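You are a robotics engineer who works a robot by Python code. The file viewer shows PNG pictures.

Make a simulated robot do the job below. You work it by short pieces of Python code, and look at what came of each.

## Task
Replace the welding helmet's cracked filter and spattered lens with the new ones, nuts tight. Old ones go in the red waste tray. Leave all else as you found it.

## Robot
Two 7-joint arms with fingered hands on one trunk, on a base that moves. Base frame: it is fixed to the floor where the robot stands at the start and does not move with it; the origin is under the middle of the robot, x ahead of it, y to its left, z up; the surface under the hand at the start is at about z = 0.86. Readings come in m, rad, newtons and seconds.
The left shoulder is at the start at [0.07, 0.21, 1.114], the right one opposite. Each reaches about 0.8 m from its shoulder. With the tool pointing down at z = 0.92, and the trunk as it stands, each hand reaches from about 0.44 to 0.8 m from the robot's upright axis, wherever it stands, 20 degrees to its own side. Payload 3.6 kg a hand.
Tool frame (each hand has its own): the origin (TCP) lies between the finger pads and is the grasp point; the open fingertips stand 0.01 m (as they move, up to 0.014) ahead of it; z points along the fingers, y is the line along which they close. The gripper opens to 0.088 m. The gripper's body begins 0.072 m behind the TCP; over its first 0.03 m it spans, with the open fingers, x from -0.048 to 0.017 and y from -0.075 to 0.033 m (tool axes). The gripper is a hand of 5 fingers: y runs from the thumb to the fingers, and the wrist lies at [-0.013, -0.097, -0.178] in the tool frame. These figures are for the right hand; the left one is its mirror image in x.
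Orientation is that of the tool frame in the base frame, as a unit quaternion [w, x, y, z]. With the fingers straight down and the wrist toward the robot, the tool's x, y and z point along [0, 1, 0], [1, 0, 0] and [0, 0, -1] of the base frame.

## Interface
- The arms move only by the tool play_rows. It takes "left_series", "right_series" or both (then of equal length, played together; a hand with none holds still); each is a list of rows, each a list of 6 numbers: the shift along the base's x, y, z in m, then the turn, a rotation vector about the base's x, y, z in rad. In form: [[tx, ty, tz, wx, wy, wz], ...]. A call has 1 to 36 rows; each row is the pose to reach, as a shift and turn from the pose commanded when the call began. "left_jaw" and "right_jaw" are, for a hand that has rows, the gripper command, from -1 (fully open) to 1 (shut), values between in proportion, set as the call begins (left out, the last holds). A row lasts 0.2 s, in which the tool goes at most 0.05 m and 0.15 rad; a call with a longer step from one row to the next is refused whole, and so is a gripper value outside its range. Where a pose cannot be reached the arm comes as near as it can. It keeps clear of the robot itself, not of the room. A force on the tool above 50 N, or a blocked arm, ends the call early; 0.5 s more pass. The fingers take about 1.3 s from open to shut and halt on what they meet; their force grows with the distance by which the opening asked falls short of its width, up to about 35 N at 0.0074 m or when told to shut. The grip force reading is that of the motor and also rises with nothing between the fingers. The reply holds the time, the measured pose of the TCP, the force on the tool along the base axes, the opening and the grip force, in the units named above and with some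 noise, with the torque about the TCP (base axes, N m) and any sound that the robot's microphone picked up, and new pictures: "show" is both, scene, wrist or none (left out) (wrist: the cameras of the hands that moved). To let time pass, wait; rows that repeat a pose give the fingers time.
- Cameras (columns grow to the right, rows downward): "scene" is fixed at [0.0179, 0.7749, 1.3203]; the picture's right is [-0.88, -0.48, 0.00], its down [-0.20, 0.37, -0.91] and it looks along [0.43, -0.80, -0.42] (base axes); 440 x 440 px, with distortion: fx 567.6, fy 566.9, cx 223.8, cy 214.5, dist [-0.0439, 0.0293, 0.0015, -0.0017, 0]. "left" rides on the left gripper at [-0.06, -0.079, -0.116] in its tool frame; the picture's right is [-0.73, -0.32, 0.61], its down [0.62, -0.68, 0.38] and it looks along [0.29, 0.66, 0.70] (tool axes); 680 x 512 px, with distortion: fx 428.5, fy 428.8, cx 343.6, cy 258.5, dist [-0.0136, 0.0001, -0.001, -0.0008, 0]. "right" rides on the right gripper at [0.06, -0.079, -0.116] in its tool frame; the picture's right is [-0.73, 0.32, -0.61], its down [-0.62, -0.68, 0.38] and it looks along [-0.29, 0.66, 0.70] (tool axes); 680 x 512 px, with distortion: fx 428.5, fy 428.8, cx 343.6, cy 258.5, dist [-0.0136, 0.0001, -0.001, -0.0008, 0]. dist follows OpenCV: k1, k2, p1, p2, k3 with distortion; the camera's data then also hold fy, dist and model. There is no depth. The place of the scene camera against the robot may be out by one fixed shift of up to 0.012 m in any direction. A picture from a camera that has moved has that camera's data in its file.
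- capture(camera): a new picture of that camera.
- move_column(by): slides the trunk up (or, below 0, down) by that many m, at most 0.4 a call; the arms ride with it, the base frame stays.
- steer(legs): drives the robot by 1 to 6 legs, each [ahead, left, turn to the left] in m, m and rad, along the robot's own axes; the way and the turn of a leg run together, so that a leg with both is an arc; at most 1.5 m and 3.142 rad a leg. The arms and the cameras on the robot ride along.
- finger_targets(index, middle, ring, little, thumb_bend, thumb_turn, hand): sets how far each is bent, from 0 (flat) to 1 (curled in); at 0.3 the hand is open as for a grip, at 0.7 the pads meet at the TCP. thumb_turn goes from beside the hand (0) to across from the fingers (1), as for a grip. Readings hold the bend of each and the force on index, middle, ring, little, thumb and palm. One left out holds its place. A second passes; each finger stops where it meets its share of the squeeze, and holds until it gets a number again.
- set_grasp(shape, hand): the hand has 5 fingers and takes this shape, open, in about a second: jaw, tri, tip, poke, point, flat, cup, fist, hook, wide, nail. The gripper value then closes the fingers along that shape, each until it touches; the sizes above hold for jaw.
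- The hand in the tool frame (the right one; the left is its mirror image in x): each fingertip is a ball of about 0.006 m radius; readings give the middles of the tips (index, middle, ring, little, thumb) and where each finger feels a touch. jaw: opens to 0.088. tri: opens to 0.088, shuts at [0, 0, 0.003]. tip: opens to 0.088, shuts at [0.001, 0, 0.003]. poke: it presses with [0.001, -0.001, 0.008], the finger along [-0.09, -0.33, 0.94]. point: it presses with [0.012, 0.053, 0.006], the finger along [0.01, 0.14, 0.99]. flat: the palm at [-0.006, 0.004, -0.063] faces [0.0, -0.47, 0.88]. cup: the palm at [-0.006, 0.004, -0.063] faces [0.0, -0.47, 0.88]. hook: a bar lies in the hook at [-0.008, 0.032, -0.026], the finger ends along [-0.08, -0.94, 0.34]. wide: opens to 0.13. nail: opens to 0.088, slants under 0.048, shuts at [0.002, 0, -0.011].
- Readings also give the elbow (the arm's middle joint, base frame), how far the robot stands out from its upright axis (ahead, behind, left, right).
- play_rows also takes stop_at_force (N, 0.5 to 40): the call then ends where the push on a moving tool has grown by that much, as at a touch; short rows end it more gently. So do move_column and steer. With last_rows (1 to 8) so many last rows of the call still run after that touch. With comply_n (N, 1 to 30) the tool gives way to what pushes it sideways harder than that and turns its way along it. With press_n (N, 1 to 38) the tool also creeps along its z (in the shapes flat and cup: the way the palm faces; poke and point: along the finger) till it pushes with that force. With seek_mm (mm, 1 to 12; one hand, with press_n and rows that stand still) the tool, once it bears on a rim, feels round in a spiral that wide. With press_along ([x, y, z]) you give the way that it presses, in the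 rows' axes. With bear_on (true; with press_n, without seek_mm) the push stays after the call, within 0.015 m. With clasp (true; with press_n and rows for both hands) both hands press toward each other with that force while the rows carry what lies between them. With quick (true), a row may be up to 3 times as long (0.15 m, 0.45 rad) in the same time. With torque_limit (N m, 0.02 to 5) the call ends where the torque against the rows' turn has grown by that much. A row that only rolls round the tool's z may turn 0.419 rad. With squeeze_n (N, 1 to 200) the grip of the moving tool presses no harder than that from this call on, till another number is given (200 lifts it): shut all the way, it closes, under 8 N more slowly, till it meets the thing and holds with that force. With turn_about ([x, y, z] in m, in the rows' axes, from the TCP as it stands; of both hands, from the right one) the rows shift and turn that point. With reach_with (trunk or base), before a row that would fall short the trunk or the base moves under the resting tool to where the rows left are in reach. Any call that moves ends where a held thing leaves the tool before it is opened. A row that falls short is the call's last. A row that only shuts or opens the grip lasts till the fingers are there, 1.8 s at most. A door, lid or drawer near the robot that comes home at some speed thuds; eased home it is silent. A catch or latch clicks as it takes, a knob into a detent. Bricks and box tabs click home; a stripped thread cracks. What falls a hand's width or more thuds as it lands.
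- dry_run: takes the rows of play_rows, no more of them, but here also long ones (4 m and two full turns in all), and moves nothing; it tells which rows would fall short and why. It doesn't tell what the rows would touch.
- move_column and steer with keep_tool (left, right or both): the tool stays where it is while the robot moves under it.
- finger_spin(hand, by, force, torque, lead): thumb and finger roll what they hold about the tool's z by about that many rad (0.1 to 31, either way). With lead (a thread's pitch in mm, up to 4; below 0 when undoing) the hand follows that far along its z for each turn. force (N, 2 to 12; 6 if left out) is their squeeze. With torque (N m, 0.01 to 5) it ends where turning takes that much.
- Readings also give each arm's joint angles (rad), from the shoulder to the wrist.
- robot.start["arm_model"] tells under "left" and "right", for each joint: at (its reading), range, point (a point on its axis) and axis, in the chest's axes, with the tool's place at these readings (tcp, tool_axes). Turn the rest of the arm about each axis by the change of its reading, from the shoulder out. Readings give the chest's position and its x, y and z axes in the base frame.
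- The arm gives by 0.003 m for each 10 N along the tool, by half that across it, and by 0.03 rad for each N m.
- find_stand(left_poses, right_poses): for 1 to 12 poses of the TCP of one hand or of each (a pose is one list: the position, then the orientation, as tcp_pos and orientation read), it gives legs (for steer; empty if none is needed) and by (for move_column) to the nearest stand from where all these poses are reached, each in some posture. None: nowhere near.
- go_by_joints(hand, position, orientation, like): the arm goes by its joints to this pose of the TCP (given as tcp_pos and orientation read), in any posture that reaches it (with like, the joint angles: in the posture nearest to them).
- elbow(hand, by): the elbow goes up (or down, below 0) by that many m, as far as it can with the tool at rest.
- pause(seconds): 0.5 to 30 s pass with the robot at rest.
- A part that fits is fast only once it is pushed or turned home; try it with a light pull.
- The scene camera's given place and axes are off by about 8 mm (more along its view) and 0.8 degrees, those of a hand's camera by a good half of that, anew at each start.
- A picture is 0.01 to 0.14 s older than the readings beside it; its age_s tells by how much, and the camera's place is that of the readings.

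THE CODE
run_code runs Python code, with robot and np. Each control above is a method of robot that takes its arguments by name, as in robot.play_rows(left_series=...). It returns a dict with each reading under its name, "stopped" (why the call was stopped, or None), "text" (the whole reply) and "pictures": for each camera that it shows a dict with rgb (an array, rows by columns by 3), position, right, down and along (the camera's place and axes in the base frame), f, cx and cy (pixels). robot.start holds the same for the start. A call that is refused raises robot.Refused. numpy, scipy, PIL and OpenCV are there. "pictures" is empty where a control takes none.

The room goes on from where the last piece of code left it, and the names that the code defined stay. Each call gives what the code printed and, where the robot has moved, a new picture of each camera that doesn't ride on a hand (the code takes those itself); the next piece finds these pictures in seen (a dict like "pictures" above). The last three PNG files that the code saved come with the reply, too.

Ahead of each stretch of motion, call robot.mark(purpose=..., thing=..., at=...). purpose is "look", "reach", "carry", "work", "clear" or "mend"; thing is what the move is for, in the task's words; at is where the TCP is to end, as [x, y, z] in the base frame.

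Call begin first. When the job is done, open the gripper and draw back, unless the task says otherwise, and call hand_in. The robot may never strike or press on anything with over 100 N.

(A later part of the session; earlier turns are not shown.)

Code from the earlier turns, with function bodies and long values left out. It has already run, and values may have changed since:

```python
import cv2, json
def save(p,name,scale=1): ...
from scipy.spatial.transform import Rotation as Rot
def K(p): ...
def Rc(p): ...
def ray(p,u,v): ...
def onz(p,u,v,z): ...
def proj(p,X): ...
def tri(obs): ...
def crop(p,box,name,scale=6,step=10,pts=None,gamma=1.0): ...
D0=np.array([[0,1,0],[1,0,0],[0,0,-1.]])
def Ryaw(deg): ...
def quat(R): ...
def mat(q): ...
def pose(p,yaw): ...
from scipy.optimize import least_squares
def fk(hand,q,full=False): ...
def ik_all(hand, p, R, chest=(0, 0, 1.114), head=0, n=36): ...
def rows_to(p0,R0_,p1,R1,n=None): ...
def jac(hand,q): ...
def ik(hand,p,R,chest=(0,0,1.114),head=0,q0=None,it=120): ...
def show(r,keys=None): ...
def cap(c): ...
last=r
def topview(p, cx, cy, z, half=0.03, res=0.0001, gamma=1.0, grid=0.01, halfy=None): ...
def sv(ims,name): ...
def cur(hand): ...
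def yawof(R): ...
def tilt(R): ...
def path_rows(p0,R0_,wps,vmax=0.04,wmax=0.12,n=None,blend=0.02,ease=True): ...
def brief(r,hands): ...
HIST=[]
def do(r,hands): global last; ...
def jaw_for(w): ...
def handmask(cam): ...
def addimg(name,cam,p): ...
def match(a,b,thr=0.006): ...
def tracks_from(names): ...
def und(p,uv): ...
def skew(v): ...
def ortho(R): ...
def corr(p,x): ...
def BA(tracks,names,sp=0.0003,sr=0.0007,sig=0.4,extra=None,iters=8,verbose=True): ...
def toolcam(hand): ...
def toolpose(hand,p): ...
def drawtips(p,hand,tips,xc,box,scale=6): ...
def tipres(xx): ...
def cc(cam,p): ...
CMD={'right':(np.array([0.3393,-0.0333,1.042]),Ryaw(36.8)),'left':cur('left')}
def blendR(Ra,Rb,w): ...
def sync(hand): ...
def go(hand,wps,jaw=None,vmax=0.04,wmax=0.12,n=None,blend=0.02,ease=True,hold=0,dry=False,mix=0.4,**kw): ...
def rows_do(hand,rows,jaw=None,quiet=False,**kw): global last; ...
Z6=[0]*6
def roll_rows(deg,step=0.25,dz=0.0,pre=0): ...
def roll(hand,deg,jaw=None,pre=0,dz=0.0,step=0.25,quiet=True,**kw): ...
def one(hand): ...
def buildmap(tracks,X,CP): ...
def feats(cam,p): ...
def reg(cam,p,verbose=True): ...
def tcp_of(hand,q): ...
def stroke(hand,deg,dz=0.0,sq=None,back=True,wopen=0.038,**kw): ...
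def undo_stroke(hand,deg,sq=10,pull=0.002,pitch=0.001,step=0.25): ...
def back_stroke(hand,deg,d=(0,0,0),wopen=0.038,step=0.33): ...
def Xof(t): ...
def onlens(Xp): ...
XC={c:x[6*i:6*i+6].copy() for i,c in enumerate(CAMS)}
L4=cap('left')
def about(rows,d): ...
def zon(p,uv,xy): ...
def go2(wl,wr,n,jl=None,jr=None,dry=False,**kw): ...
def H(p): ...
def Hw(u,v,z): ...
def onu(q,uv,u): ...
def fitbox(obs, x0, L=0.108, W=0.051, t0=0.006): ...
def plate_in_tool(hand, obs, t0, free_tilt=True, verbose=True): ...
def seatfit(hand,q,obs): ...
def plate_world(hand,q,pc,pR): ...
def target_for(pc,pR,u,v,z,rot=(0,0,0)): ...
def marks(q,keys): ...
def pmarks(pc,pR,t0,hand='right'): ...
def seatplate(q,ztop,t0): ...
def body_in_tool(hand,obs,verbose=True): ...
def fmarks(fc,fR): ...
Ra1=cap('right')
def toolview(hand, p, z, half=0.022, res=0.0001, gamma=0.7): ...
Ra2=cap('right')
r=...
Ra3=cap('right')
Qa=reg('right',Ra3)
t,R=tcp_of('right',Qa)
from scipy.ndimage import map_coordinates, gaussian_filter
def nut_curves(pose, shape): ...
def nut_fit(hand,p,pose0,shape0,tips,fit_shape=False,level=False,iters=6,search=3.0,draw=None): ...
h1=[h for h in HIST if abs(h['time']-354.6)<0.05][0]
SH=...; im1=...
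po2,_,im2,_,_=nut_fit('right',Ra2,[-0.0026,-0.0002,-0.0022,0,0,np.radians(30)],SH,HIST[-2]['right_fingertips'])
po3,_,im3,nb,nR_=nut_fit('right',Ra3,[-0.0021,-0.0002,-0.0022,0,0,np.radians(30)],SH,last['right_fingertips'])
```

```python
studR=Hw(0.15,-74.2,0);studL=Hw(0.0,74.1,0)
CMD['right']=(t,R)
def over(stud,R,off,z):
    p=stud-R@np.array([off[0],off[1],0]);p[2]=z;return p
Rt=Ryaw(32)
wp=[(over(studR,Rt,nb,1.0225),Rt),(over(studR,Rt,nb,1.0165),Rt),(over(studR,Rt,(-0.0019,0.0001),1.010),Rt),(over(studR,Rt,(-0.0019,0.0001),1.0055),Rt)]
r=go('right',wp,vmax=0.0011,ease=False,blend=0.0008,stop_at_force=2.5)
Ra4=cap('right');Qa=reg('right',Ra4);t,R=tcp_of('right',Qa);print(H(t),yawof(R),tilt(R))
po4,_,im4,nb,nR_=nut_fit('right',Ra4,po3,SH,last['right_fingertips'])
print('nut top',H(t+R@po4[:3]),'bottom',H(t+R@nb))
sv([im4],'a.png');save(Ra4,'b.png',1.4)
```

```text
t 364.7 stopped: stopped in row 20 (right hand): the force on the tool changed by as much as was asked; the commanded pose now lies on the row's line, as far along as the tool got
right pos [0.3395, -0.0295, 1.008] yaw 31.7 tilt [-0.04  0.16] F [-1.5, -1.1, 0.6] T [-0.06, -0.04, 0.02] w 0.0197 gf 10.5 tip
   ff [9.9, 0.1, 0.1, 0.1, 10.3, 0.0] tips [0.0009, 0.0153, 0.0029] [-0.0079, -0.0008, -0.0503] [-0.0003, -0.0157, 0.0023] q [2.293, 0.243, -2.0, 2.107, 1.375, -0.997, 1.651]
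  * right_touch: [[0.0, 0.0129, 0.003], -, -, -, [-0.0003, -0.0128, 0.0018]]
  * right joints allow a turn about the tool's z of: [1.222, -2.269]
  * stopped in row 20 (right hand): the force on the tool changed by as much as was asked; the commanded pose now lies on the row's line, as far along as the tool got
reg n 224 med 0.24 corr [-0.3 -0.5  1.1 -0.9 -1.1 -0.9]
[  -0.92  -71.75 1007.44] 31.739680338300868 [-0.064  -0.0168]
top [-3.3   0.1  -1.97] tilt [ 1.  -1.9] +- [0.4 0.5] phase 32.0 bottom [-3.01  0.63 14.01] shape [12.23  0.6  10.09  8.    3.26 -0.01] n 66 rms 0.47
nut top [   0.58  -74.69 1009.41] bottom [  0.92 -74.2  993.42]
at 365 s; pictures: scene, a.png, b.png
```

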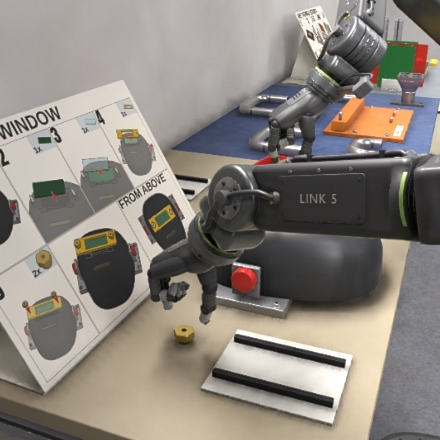

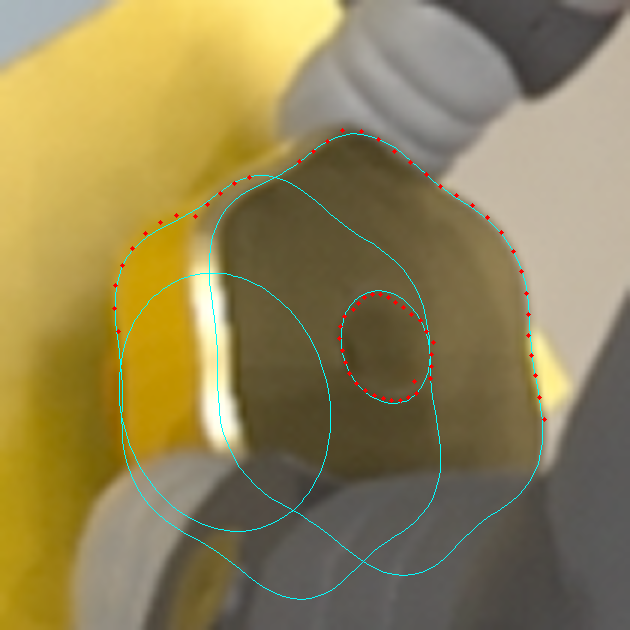

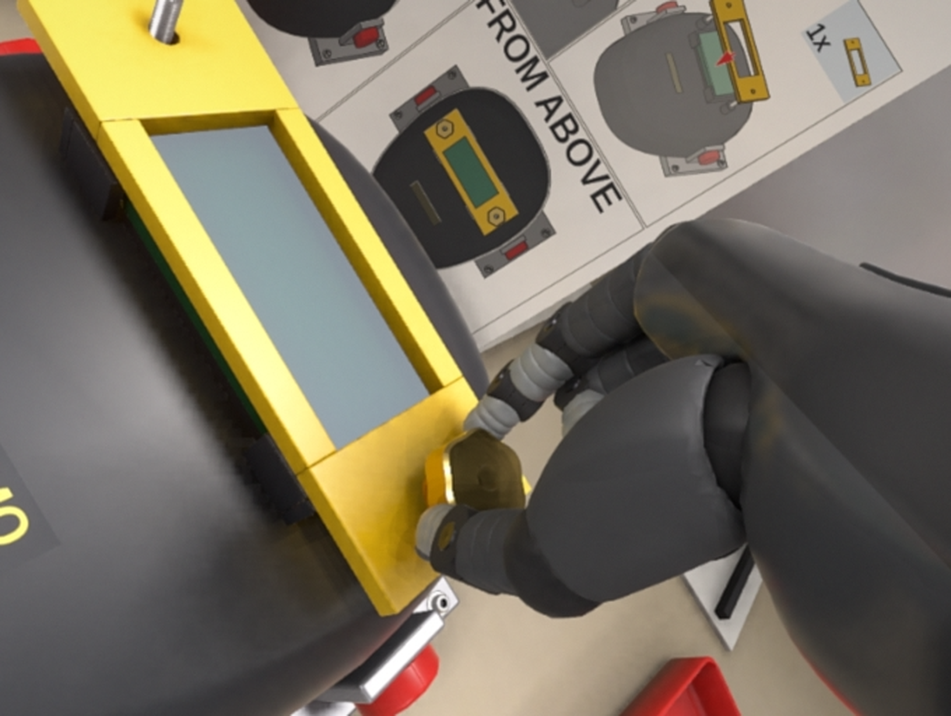

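```python
robot.mark(purpose='work',thing='right nut',at=[0.3407,-0.0312,1.005])
CMD['right']=(t,R)
d=R@np.array([-0.0028,0.0002,0]);d[2]=0
rows=about(roll_rows(-60,0.13,0,0),d)
for i,r_ in enumerate(rows): r_[2]=-0.001*min(1,(i+1)/2)
r=rows_do('right',rows+[rows[-1]],torque_limit=0.15)
pe=t+np.array(rows[-1][:3]);CMD['right']=(pe,Ryaw(yawof(R)-60))
Ra5=cap('right');print(toolpose('right',Ra5)[0],pe)
po5,_,im5,nb,nR_=nut_fit('right',Ra5,po4,SH,last['right_fingertips'])
ph=np.degrees(po5[5])-30
tgt=studR+[0,0,1.0072]
r=back_stroke('right',180+ph-2,d=tgt-pe)
Ra6=cap('right');print(toolpose('right',Ra6)[0])
po6,_,im6,nb,nR_=nut_fit('right',Ra6,[0,0,-0.0022,0,0,np.radians(30)],SH,last['right_fingertips'],level=True,search=5)
sv([im5,im6],'a.png')
```

```text
t 367.2 stopped: None
right pos [0.3432, -0.0279, 1.0068] yaw -28.4 tilt [-0.24 -0.27] F [-0.8, 0.3, 1.9] T [-0.03, -0.02, 0.02] w 0.0199 gf 11.4 tip
   ff [9.9, 0.0, 0.1, 0.0, 10.5, 0.1] tips [0.0009, 0.0153, 0.0029] [-0.0079, -0.0008, -0.0503] [0.001, -0.0158, 0.0012] q [2.381, -0.122, -2.072, 1.778, 1.876, -1.41, 2.358]
  * right_touch: [[0.0003, 0.0129, 0.0024], -, -, -, [-0.0001, -0.0119, 0.0019]]
  * right joints allow a turn about the tool's z of: [0.175, -3.316]
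[ 0.3427 -0.0284  1.007 ] [ 0.3424 -0.0289  1.0064]
top [-3.35  0.29 -2.44] tilt [ 1.9 -1.7] +- [0.5 0.6] phase 34.7 bottom [-2.8   0.77 13.54] shape [12.23  0.6  10.09  8.    3.26 -0.01] n 66 rms 0.38
t 371.3 [0.3406, -0.0311, 1.0067] yaw 154.7 [0.  0.2] F [-0.9, 0.8, -0.1] Tz -0.01 w 0.038 gf 0.0  
[ 0.3394 -0.0308  1.0069]
top [ 0.44 -1.45 -3.28] tilt [-0.  0.] +- [0.1 0.1] phase 29.5 bottom [ 0.44 -1.45 12.72] shape [12.23  0.6  10.09  8.    3.26 -0.01] n 92 rms 0.57
at 371 s; pictures: scene, a.png
```

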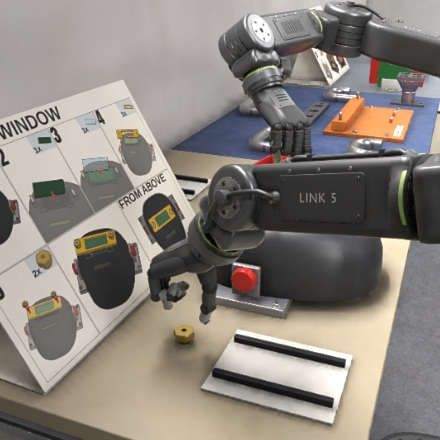

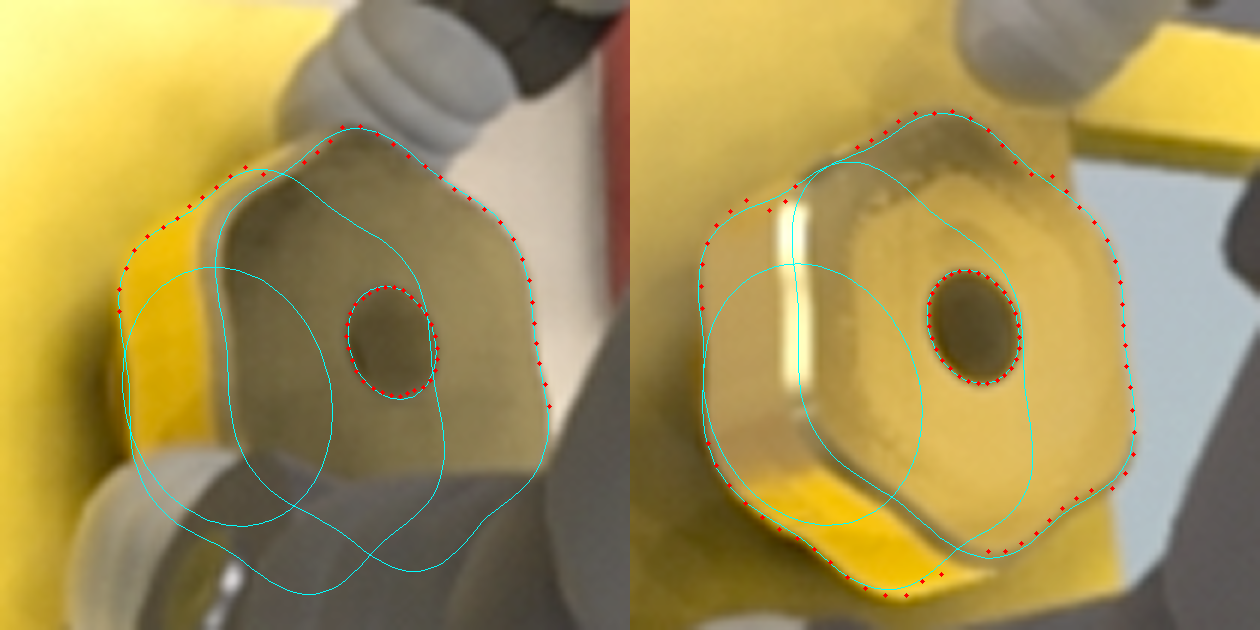

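```python
def on_stroke(hand,deg,push=0.0005,pull=0.0,sq=10,step=0.25,tl=0.15,hold=0):
    dz=-0.001*abs(deg)/360-push
    rows=roll_rows(deg,step,0,1)
    for i,r_ in enumerate(rows):
        if i: rows[i]=[0,0,-push*min(1,i/2)+(dz+push)*r_[5]/np.radians(deg),0,0,r_[5]]
    e=list(rows[-1]);e[2]+=pull
    rows+=[e]*(3 if pull else hold)
    r=rows_do(hand,rows,jaw=1,quiet=True,squeeze_n=sq,torque_limit=tl)
    p,R=CMD[hand]
    if r['stopped']: sync(hand)
    else: CMD[hand]=(p+[0,0,dz+pull],Rot.from_euler('z',deg,degrees=True).as_matrix()@R)
    one(hand);print('   mean',r.get(hand+'_mean force'),'touch',r.get(hand+'_touch'))
    return r
r=on_stroke('right',-182,pull=0.0028,sq=11);onR=60/360+0.5
Ra7=cap('right')
po7,_,im7,nb,nR_=nut_fit('right',Ra7,po6,SH,last['right_fingertips'],search=5)
print(toolpose('right',Ra7)[0]);sv([im7],'a.png')
```

```text
t 375.8 [0.3408, -0.0311, 1.0078] yaw -27.3 [0.  0.2] F [2.9, 0.0, -3.8] Tz 0.01 w 0.0196 gf 10.8  
   mean [1.75, -0.77, -3.0] touch [[0.0009, 0.0124, 0.0039], None, None, None, [-0.0012, -0.0134, 0.0025]]
top [-0.54  0.52 -0.91] tilt [-2.5  0.4] +- [0.5 0.7] phase 37.9 bottom [-1.23  0.41 15.07] shape [12.23  0.6  10.09  8.    3.26 -0.01] n 71 rms 0.57
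[ 0.3413 -0.0313  1.0076]
at 376 s; pictures: scene, a.png
```

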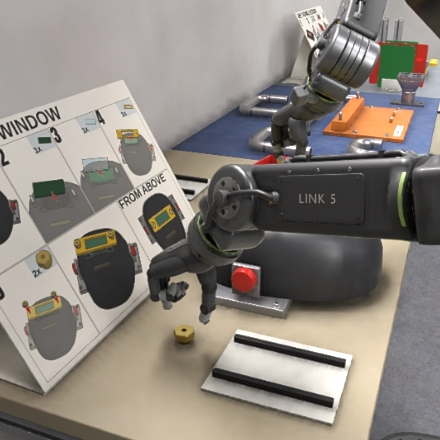

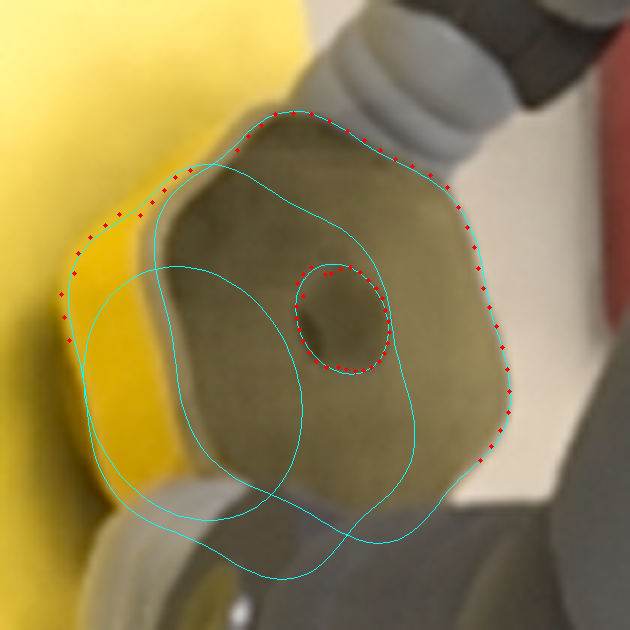

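```python
ims=[]
def look_nut(hand,z0=-0.0025):
    p=cap(hand);po,_,im,nb,_=nut_fit(hand,p,[0,0,z0,0,0,np.radians(30)],SH,last[hand+'_fingertips'],level=True,search=6,iters=7)
    t,R=toolpose(hand,p);print('    TCP',t,'nut top',H(t+R@po[:3]),'flat at yaw %.1f'%(yawof(R)+np.degrees(po[5])-30));ims.append(im);return po
d=(0,0,-0.0021)
for i in range(3):
    r=back_stroke('right',156-yawof(CMD['right'][1]),d=d)
    if r['stopped']: break
    po=look_nut('right')
    r=on_stroke('right',-186,push=0.0);onR+=0.5
    if r['stopped']: break
    d=(0,0,0)
print(onR);sv(ims,'a.png')
```

```text
t 379.6 [0.3413, -0.03, 1.0069] yaw 156.3 [-0.1  0.1] F [0.0, -0.4, 0.7] Tz 0.0 w 0.0379 gf 0.0  
top [-0.56 -1.09 -2.58] tilt [-0.  0.] +- [0.1 0.1] phase 35.9 bottom [-0.56 -1.09 13.42] shape [12.23  0.6  10.09  8.    3.26 -0.01] n 91 rms 0.56
    TCP [ 0.3392 -0.032   1.0067] nut top [  -0.4   -74.62 1009.31] flat at yaw 162.2
t 384.1 [0.3416, -0.0302, 1.0065] yaw -30.2 [0. 0.] F [2.2, -1.3, -0.2] Tz 0.02 w 0.0212 gf 10.3  
   mean None touch [[0.0, 0.0135, 0.0021], None, None, None, [0.0003, -0.0134, 0.002]]
t 388.1 [0.3412, -0.0308, 1.0056] yaw 156.1 [-0.   0.3] F [0.5, 0.3, -0.3] Tz 0.02 w 0.0382 gf 0.0  
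top [-0.37 -1.29 -2.71] tilt [-0.  0.] +- [0.1 0.1] phase 35.2 bottom [-0.37 -1.3  13.29] shape [12.23  0.6  10.09  8.    3.26 -0.01] n 91 rms 0.59
    TCP [ 0.3397 -0.0314  1.0059] nut top [   0.27  -74.35 1008.59] flat at yaw 161.2
t 392.7 [0.3415, -0.0314, 1.0056] yaw -30.2 [-0.  -0.2] F [2.9, -1.3, 0.2] Tz 0.01 w 0.0207 gf 9.6  
   mean None touch [[-0.0002, 0.0132, 0.0025], None, None, None, [0.0003, -0.0131, 0.0021]]
t 396.7 [0.3417, -0.0318, 1.0053] yaw 155.9 [-0.1  0.4] F [0.4, 0.2, -0.2] Tz 0.0 w 0.0388 gf 0.1  
top [-0.15 -0.09 -2.65] tilt [-0.  0.] +- [0.1 0.1] phase 35.0 bottom [-0.15 -0.09 13.35] shape [12.23  0.6  10.09  8.    3.26 -0.01] n 94 rms 0.58
    TCP [ 0.3406 -0.0333  1.0067] nut top [  -0.19  -75.88 1009.34] flat at yaw 161.0
t 401.1 [0.3423, -0.0311, 1.0056] yaw -30.2 [0. 0.] F [0.7, 1.0, 1.0] Tz -0.04 w 0.0207 gf 9.9  
   mean None touch [[-0.0006, 0.0126, 0.0034], None, None, None, [0.0013, -0.0123, 0.0026]]
2.1666666666666665
at 401 s; pictures: scene, a.png
```

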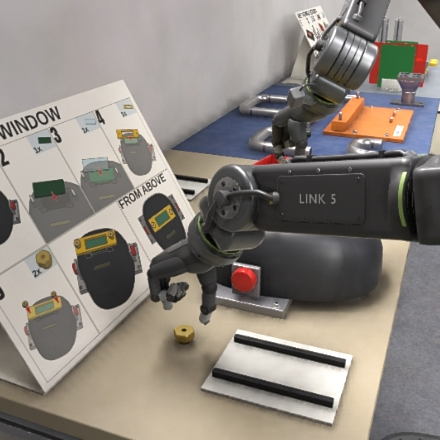

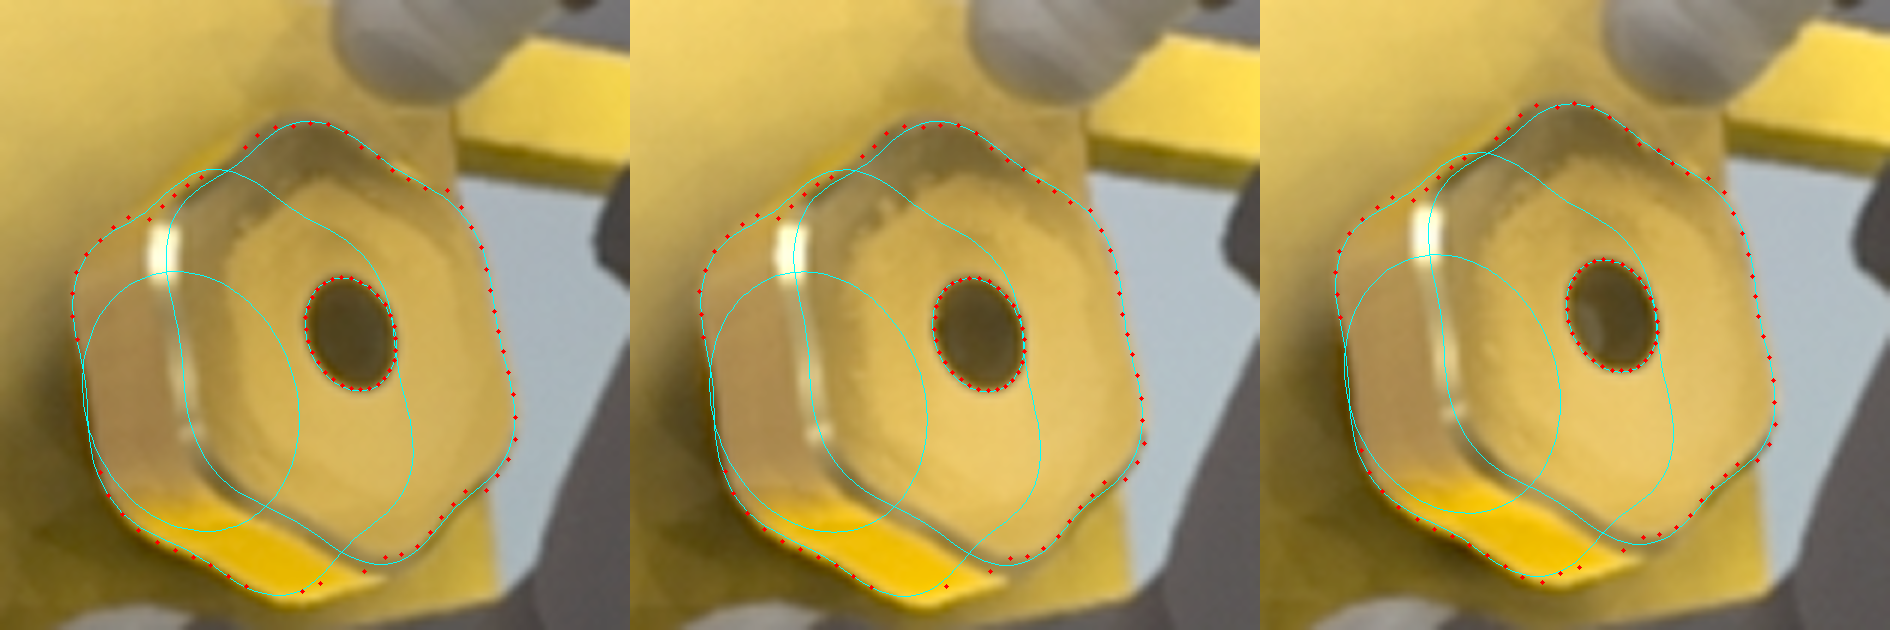

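```python
robot.mark(purpose='clear',thing='right nut',at=[0.36,-0.12,1.05])
rows_do('right',[Z6],jaw=jaw_for(0.042),quiet=True);one('right')
ims=[];po=look_nut('right')
p0=CMD['right'][0]
go('right',[(p0+[0,0,0.035],Ryaw(-15)),([0.36,-0.12,1.05],Ryaw(60))],vmax=0.03,wmax=0.14,blend=0.01)
robot.mark(purpose='reach',thing='left nut',at=[0.3507,0.276,0.874])
CMD['left']=(np.array([0.3495,0.2731,0.9057]),Ryaw(-2.9))
go('left',[([0.3509,0.2761,0.89],Ryaw(-15)),([0.3509,0.2761,0.8742],Ryaw(-15))],vmax=0.012,blend=0.005,hold=1)
po=look_nut('left');sv(ims,'a.png')
```

```text
t 403.1 [0.3419, -0.0314, 1.0053] yaw -30.0 [0. 0.] F [1.2, -0.1, -0.9] Tz 0.02 w 0.0411 gf 0.1  
top [ 1.02 -0.68 -3.39] tilt [ 0. -0.] +- [0.1 0.1] phase 41.5 bottom [ 1.02 -0.68 12.61] shape [12.23  0.6  10.09  8.    3.26 -0.01] n 92 rms 0.53
    TCP [ 0.3419 -0.0329  1.0049] nut top [   1.03  -74.46 1008.31] flat at yaw -18.6
t 406.2 stopped: None
right pos [0.3611, -0.1206, 1.0498] yaw 59.7 tilt [ 0.11 -0.03] F [0.4, -0.3, -0.6] T [-0.03, -0.03, 0.0] w 0.0411 gf 0.0 tip
   ff [0.1, 0.0, 0.0, 0.0, 0.0, 0.0] tips [0.0, 0.0261, 0.0027] [-0.0079, -0.0031, -0.0404] [-0.0005, -0.0265, 0.0013] q [2.29, 0.738, -1.97, 2.206, 1.649, -0.836, 0.703]
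  * right joints allow a turn about the tool's z of: [2.269, -1.745]
t 408.0 stopped: None
left pos [0.35, 0.2753, 0.8743] yaw -15.0 tilt [ 0.21 -0.27] F [0.0, 0.4, -0.4] T [-0.01, 0.03, 0.01] w 0.0415 gf 0.2 tip
   ff [0.0, 0.0, 0.0, 0.0, 0.0, 0.0] tips [-0.0004, 0.0267, 0.0028] [0.0066, -0.0025, -0.0392] [0.0, -0.028, 0.0022] q [-0.869, 1.922, 0.496, 1.843, 1.742, -0.475, -0.068]
  * left joints allow a turn about the tool's z of: [0.0, 0.0]
top [-0.16 -0.62 -3.86] tilt [-0.  0.] +- [0.1 0.1] phase 30.3 bottom [-0.16 -0.62 12.14] shape [12.23  0.6  10.09  8.    3.26 -0.01] n 92 rms 0.54
    TCP [0.3507 0.2748 0.8746] nut top [ 44.16 229.09 878.45] flat at yaw -14.5
at 408 s; pictures: scene, a.png
```

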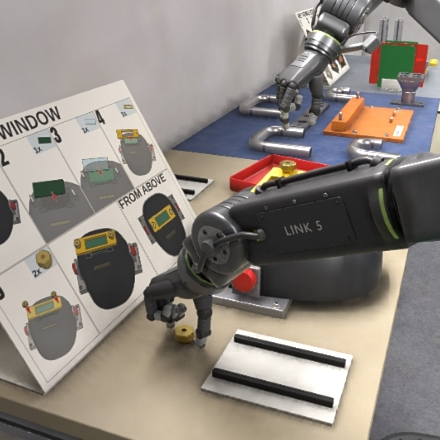

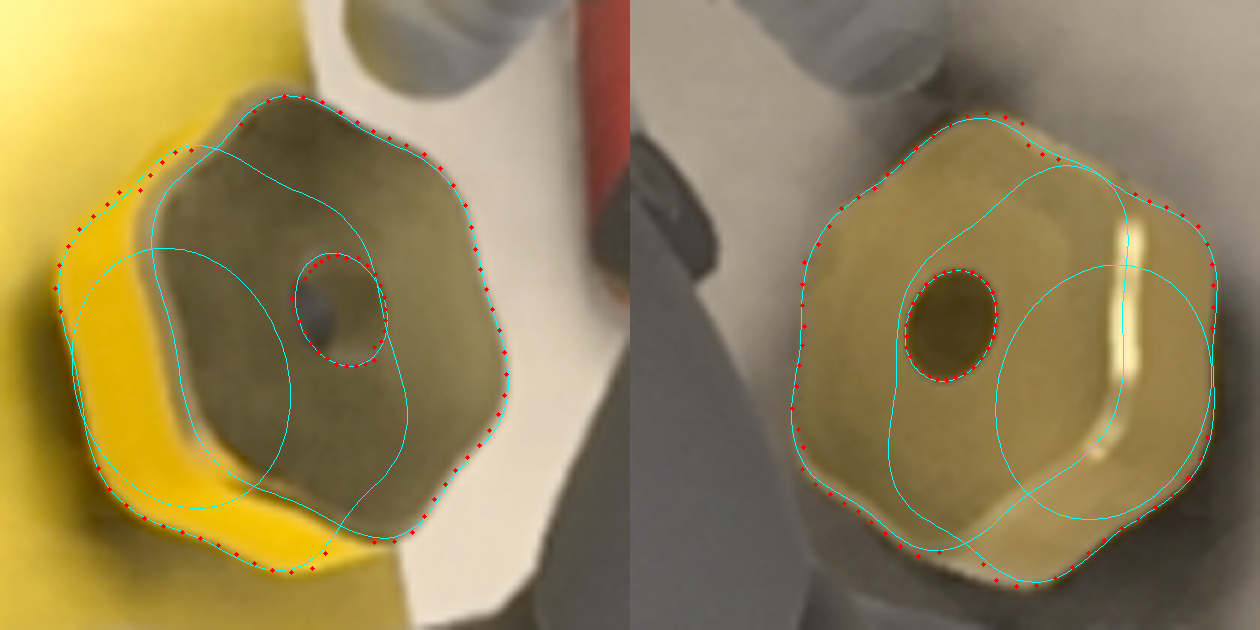

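```python
hL4=[h for h in HIST if abs(h['time']-171.3)<0.05][0]
po,_,im,_,_=nut_fit('left',L4,[0,0,-0.0025,0,0,np.radians(30)],SH,hL4['left_fingertips'],level=True,search=6,iters=7)
t,R=toolpose('left',L4);print('check on the tight nut:',H(t+R@po[:3]),t,hL4['left_tcp_pos'])
r=rows_do('left',[Z6],jaw=1,squeeze_n=11)
Lv=cap('left')
robot.mark(purpose='carry',thing='left nut',at=[0.3239,0.1157,1.008])
tt=studL+[0,0,1.026]
p0,R0_=CMD['left']
rows=path_rows(p0,R0_,[([0.3509,0.2761,0.97],Ryaw(-10)),([0.338,0.20,1.045],Ryaw(12)),(tt+[0,0,0.016],Ryaw(30))],vmax=0.03,blend=0.02)
e=np.array(rows[-1]);rows+=[list(e+[0,0,-d,0,0,0]) for d in (0.007,0.013,0.016,0.016)]
dr=robot.dry_run(left_series=[list(map(float,a)) for a in rows])['text'];print(dr)
if 0.017<r['left_gripper_width']<0.027 and dr.startswith('every'):
    r=rows_do('left',rows);CMD['left']=(tt,Ryaw(30))
Lw=cap('left');save(Lw,'b.png',1.5)
Qa=reg('left',Lw);t,R=tcp_of('left',Qa);print(H(t),yawof(R),tilt(R))
_,_,im2,_,_=nut_fit('left',Lv,[0,0,-0.003,0,0,np.radians(30)],SH,last['left_fingertips'],search=6,iters=7)
po3,_,im3,nb,_=nut_fit('left',Lw,[0,0,-0.003,0,0,np.radians(30)],SH,last['left_fingertips'],search=6,iters=7)
print('nut top',H(t+R@po3[:3]),'bottom',H(t+R@nb))
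sv([im,im2,im3],'a.png')
crop(Lw,(290,270,450,430),'c.png',6,gamma=0.8,pts=[proj(Qa,studL+[0,0,z])[0] for z in (0.9912,1.0045)])
```

```text
top [ 1.15 -0.71 -3.07] tilt [-0. -0.] +- [0.1 0.1] phase 31.3 bottom [ 1.15 -0.71 12.93] shape [12.23  0.6  10.09  8.    3.26 -0.01] n 91 rms 0.56
check on the tight nut: [   0.06   75.13 1007.99] [0.3227 0.116  1.0049] [0.3235, 0.1148, 1.0041]
t 409.4 stopped: None
left pos [0.3503, 0.2754, 0.874] yaw -15.0 tilt [ 0.21 -0.27] F [0.2, -0.3, 0.0] T [0.01, -0.02, 0.04] w 0.0226 gf 10.5 tip
   ff [8.3, 0.0, 0.0, 0.0, 8.2, 0.0] tips [-0.0012, 0.0171, 0.0025] [0.0071, -0.0024, -0.0433] [-0.0012, -0.016, 0.0025] q [-0.871, 1.923, 0.496, 1.843, 1.742, -0.475, -0.066]
  * left_mean force: [-0.13, 0.16, 0.22]
  * left_touch: [[-0.0001, 0.0139, 0.0031], -, -, -, [0.0018, -0.0121, 0.0022]]
  * right_mean force: [0.06, -0.02, 0.13]
  * left joints allow a turn about the tool's z of: [0.0, 0.0]
every row is in reach
left fingertips at the last pose, as now bent (base frame): [[0.339, 0.123, 1.023], [0.318, 0.12, 1.069], [0.308, 0.131, 1.075], [0.303, 0.138, 1.08], [0.31, 0.108, 1.024]]
t 412.9 stopped: None
left pos [0.3242, 0.1154, 1.0271] yaw 30.0 tilt [0.33 0.34] F [0.6, -0.1, -0.7] T [0.02, 0.0, 0.0] w 0.0215 gf 11.2 tip
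   ff [9.2, 0.1, 0.0, 0.0, 9.1, 0.0] tips [0.0002, 0.0177, 0.0025] [0.007, -0.0019, -0.049] [-0.0012, -0.016, 0.0025] q [-0.478, 2.398, 0.672, 2.337, 1.401, -1.103, 1.723]
  * left_touch: [[-0.0003, 0.0138, 0.003], -, -, -, [0.0006, -0.0123, 0.0025]]
  * left joints allow a turn about the tool's z of: [2.443, -0.524]
reg n 145 med 0.44 corr [ 1.   1.1 -1.3 -1.3  2.4  2.2]
[  -0.49   74.63 1026.71] 29.994020861787167 [0.0185 0.2444]
top [ 1.75  1.38 -2.89] tilt [-1.7  0.2] +- [0.5 0.5] phase 29.0 bottom [ 1.27  1.32 13.1 ] shape [12.23  0.6  10.09  8.    3.26 -0.01] n 65 rms 0.32
top [ 2.31  1.12 -2.95] tilt [-3.6  0.8] +- [0.6 0.6] phase 30.7 bottom [ 1.31  0.91 13.02] shape [12.23  0.6  10.09  8.    3.26 -0.01] n 66 rms 0.54
nut top [  -0.38   77.19 1029.68] bottom [  -0.16   76.26 1013.71]
at 413 s; pictures: scene, b.png, a.png, c.png
```

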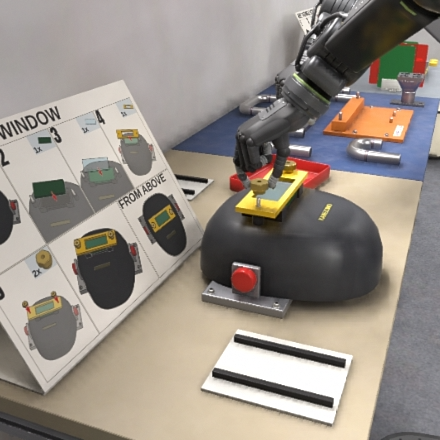

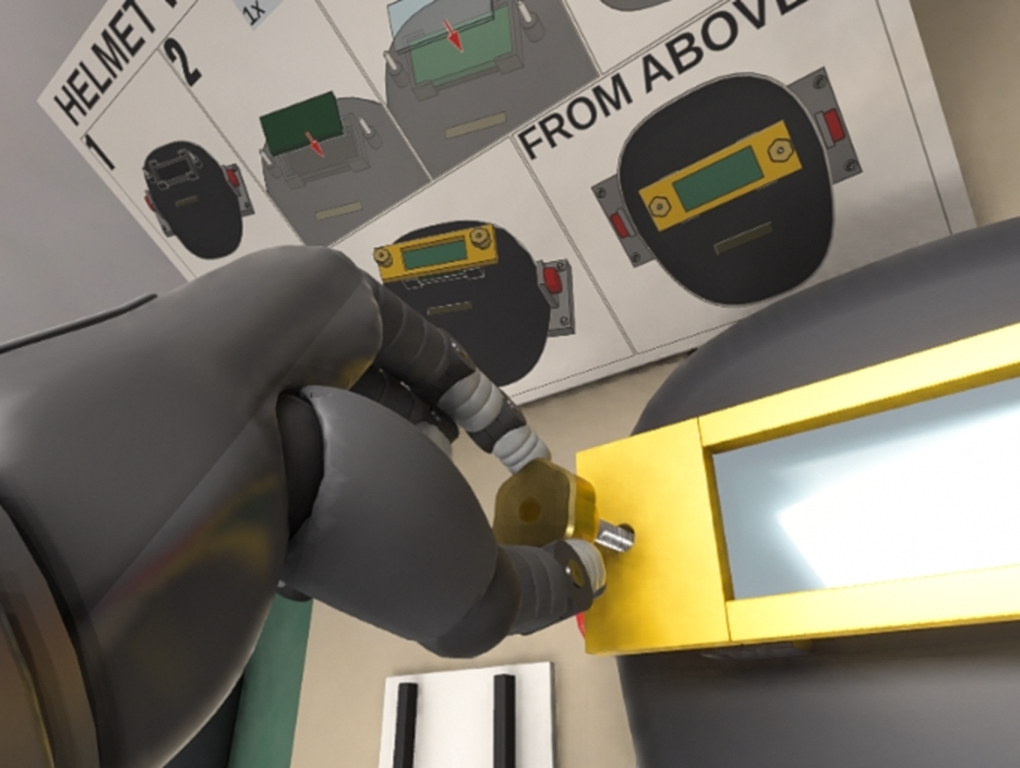

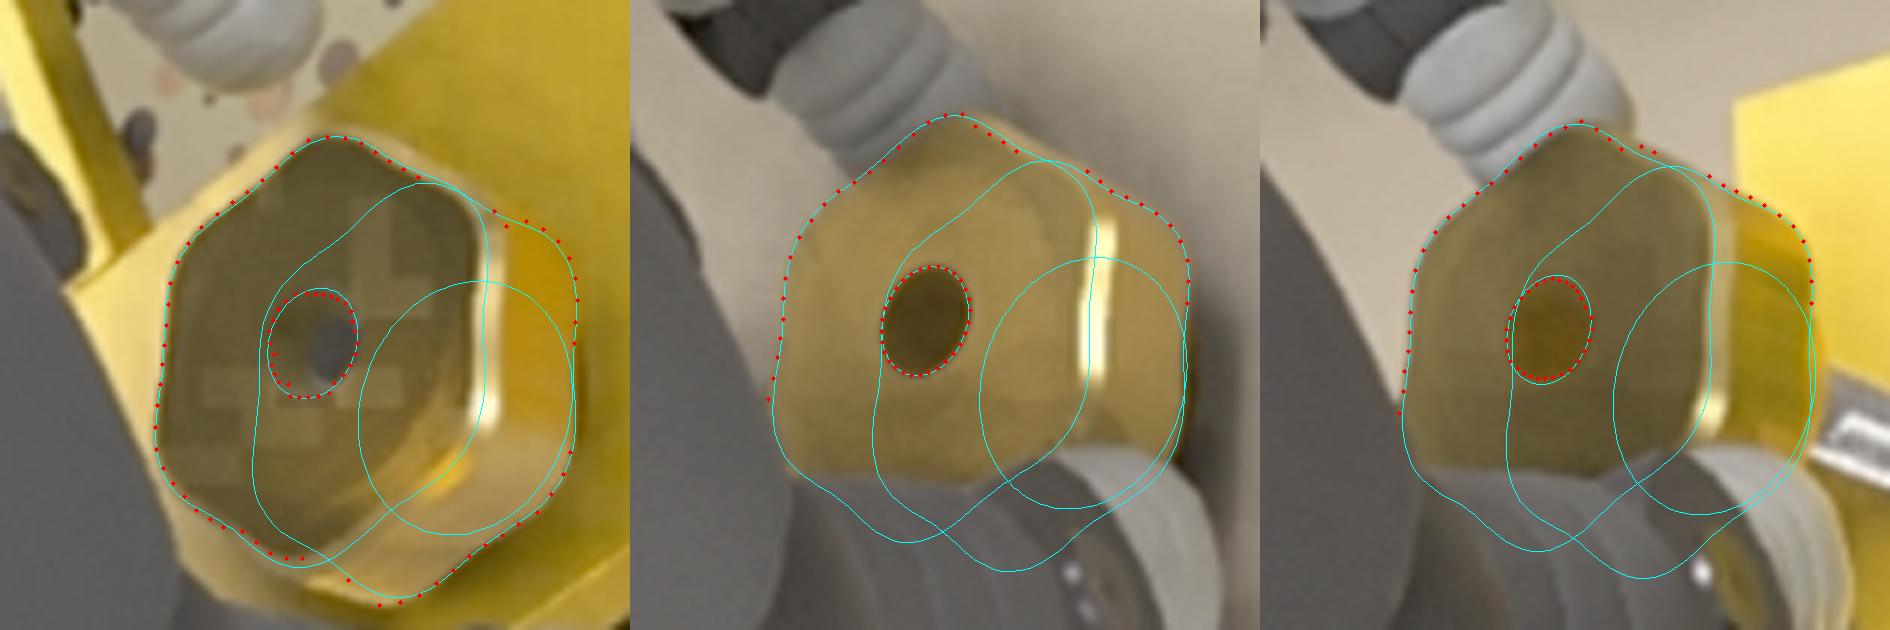

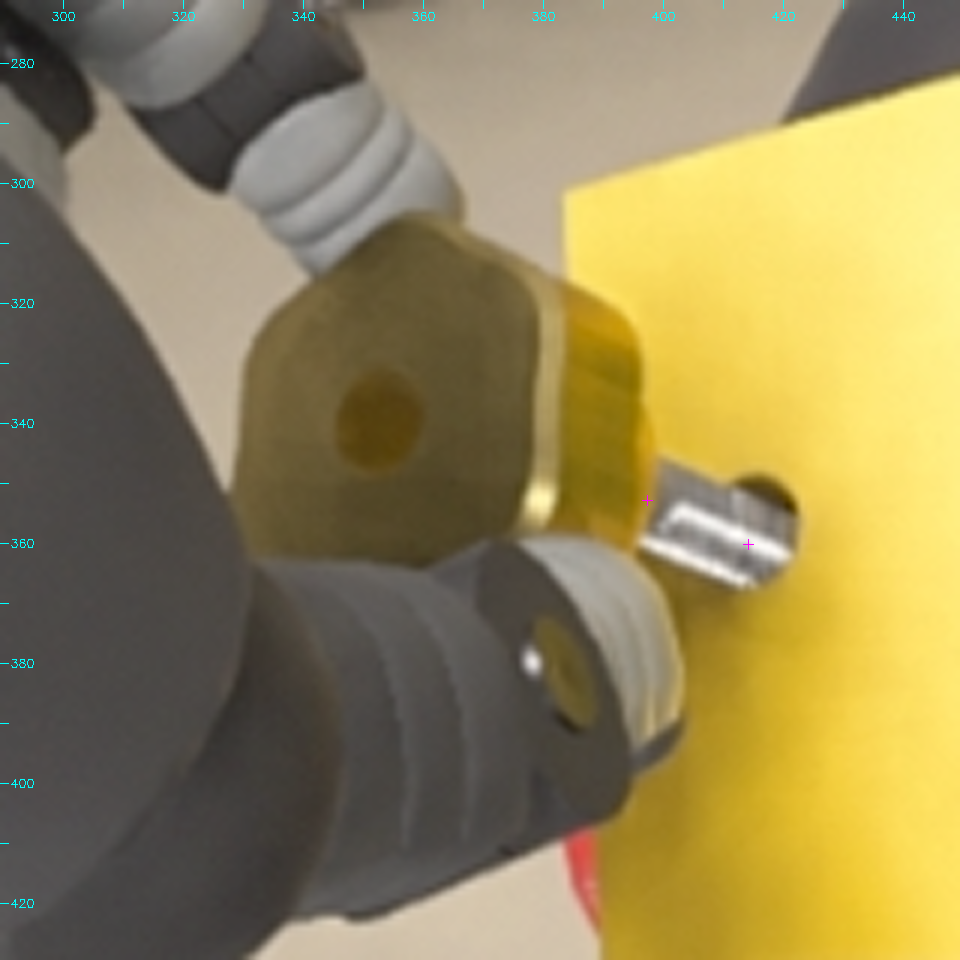

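```python
CMD['left']=(t,R);Rt=Ryaw(30)
wp=[(over(studL,Rt,nb,1.022),Rt),(over(studL,Rt,nb,1.0155),Rt),(over(studL,Rt,(0.0018,0.001),1.009),Rt),(over(studL,Rt,(0.0018,0.001),1.0045),Rt)]
r=go('left',wp,vmax=0.0011,ease=False,blend=0.0008,stop_at_force=2.5)
Lx=cap('left');Qa=reg('left',Lx);t,R=tcp_of('left',Qa);print(H(t),yawof(R),tilt(R))
po4,_,im4,nb,nR_=nut_fit('left',Lx,po3,SH,last['left_fingertips'],search=5)
print('nut top',H(t+R@po4[:3]),'bottom',H(t+R@nb))
sv([im4],'a.png');save(Lx,'b.png',1.4)
```

```text
t 417.4 stopped: stopped in row 20 (left hand): the force on the tool changed by as much as was asked; the commanded pose now lies on the row's line, as far along as the tool got
left pos [0.3256, 0.113, 1.009] yaw 30.0 tilt [ 0.45 -0.13] F [0.6, 0.6, 0.0] T [0.01, 0.02, -0.03] w 0.0213 gf 10.7 tip
   ff [9.3, 0.0, 0.0, 0.1, 9.3, 0.0] tips [0.0002, 0.0177, 0.0025] [0.007, -0.0019, -0.049] [-0.0007, -0.0163, 0.0029] q [-0.576, 2.365, 0.721, 2.353, 1.318, -1.141, 1.773]
  * left_touch: [[0.0013, 0.0141, 0.0027], -, -, -, [0.0004, -0.0122, 0.0018]]
  * left joints allow a turn about the tool's z of: [2.618, -0.524]
  * stopped in row 20 (left hand): the force on the tool changed by as much as was asked; the commanded pose now lies on the row's line, as far along as the tool got
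reg n 127 med 0.41 corr [ 0.8  0.2 -0.6  0.8  2.3  2.1]
[   0.67   72.11 1007.24] 29.919190042485532 [ 0.2832 -0.2399]
top [ 2.67  0.97 -2.66] tilt [-1.6 -0.8] +- [0.5 0.6] phase 33.9 bottom [ 2.23  1.2  13.33] shape [12.23  0.6  10.09  8.    3.26 -0.01] n 64 rms 0.40
nut top [   0.48   74.96 1009.89] bottom [  0.95  74.57 993.9 ]
at 417 s; pictures: scene, a.png, b.png
```

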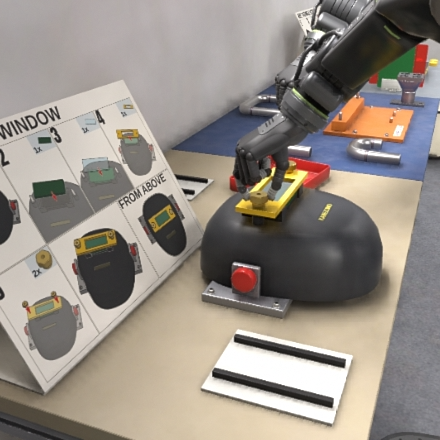

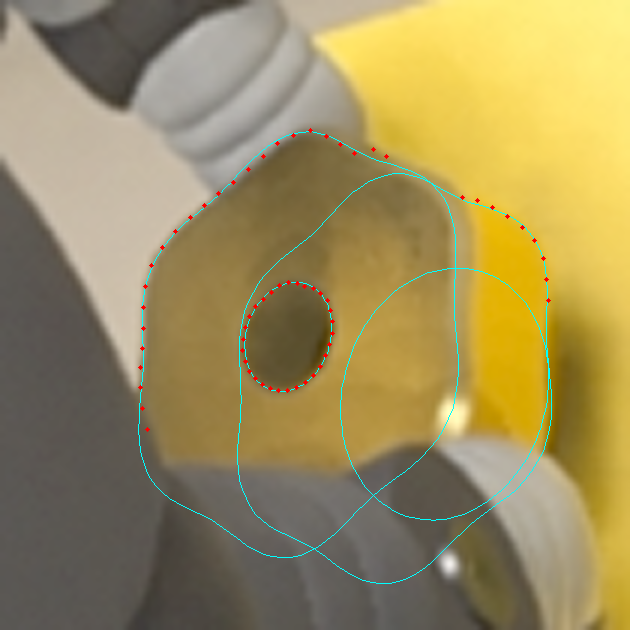

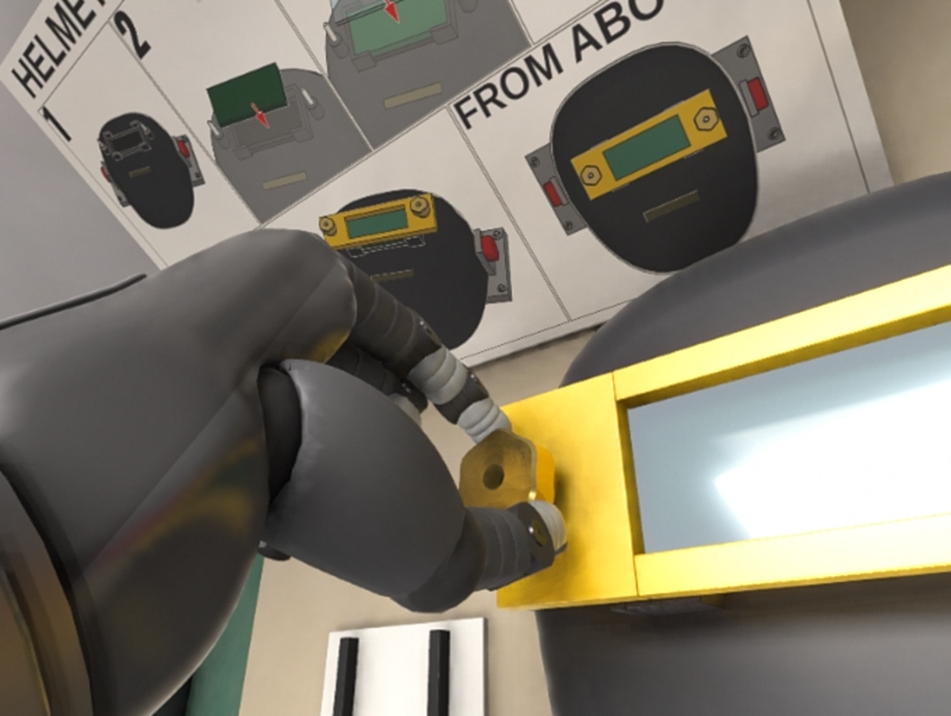

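```python
robot.mark(purpose='work',thing='left nut',at=[0.3239,0.1157,1.005])
t=(t+np.array(last['left_tcp_pos']))/2
CMD['left']=(t,R)
d=R@np.array([0.0023,0.001,0]);d[2]=0
rows=about(roll_rows(-123,0.135,0,0),d)
for i,r_ in enumerate(rows): r_[2]=-0.0012*min(1,(i+1)/2)
r=rows_do('left',rows+[rows[-1]],torque_limit=0.15)
pe=t+np.array(rows[-1][:3]);CMD['left']=(pe,Ryaw(yawof(R)-123));onL=1/3
print(pe)
tgt=studL+[0,0,1.0068]
r=back_stroke('left',33-yawof(CMD['left'][1]),d=tgt-pe)
ims=[];po=look_nut('left')
r=on_stroke('left',-126,push=0.0003,pull=0.0028,sq=11);onL+=1/3
sv(ims,'a.png')
```

```text
t 421.4 stopped: None
left pos [0.3222, 0.1169, 1.0078] yaw -92.7 tilt [-0.24 -0.45] F [-1.1, -0.2, 0.4] T [0.01, -0.03, 0.03] w 0.0193 gf 11.0 tip
   ff [10.0, 0.0, 0.1, 0.1, 9.7, 0.0] tips [-0.0008, 0.0167, 0.0043] [0.007, -0.0019, -0.049] [0.0, -0.0158, 0.003] q [-0.923, 2.194, 0.925, 1.782, 2.55, -1.206, -1.349]
  * left_touch: [[0.0, 0.0133, 0.0039], -, -, -, [0.0009, -0.0114, 0.0034]]
  * left joints allow a turn about the tool's z of: [0.524, -1.396]
[0.3226 0.1171 1.0069]
t 424.9 [0.3229, 0.1152, 1.0072] yaw 33.1 [ 0.1 -0.2] F [-0.2, 0.0, 1.0] Tz -0.02 w 0.037 gf 0.1  
top [-0.96  1.11 -3.94] tilt [0. 0.] +- [0.1 0.1] phase 23.9 bottom [-0.95  1.1  12.06] shape [12.23  0.6  10.09  8.    3.26 -0.01] n 93 rms 0.52
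    TCP [0.3225 0.1159 1.0078] nut top [   0.03   73.96 1011.75] flat at yaw 27.0
t 428.7 [0.3232, 0.1155, 1.0075] yaw -92.9 [-0.6 -0.3] F [2.6, 0.7, -5.4] Tz -0.03 w 0.0194 gf 11.3  
   mean [2.84, 0.47, -3.85] touch [[0.0005, 0.0123, 0.003], None, None, None, [0.0008, -0.0136, 0.0025]]
at 429 s; pictures: scene, a.png
```

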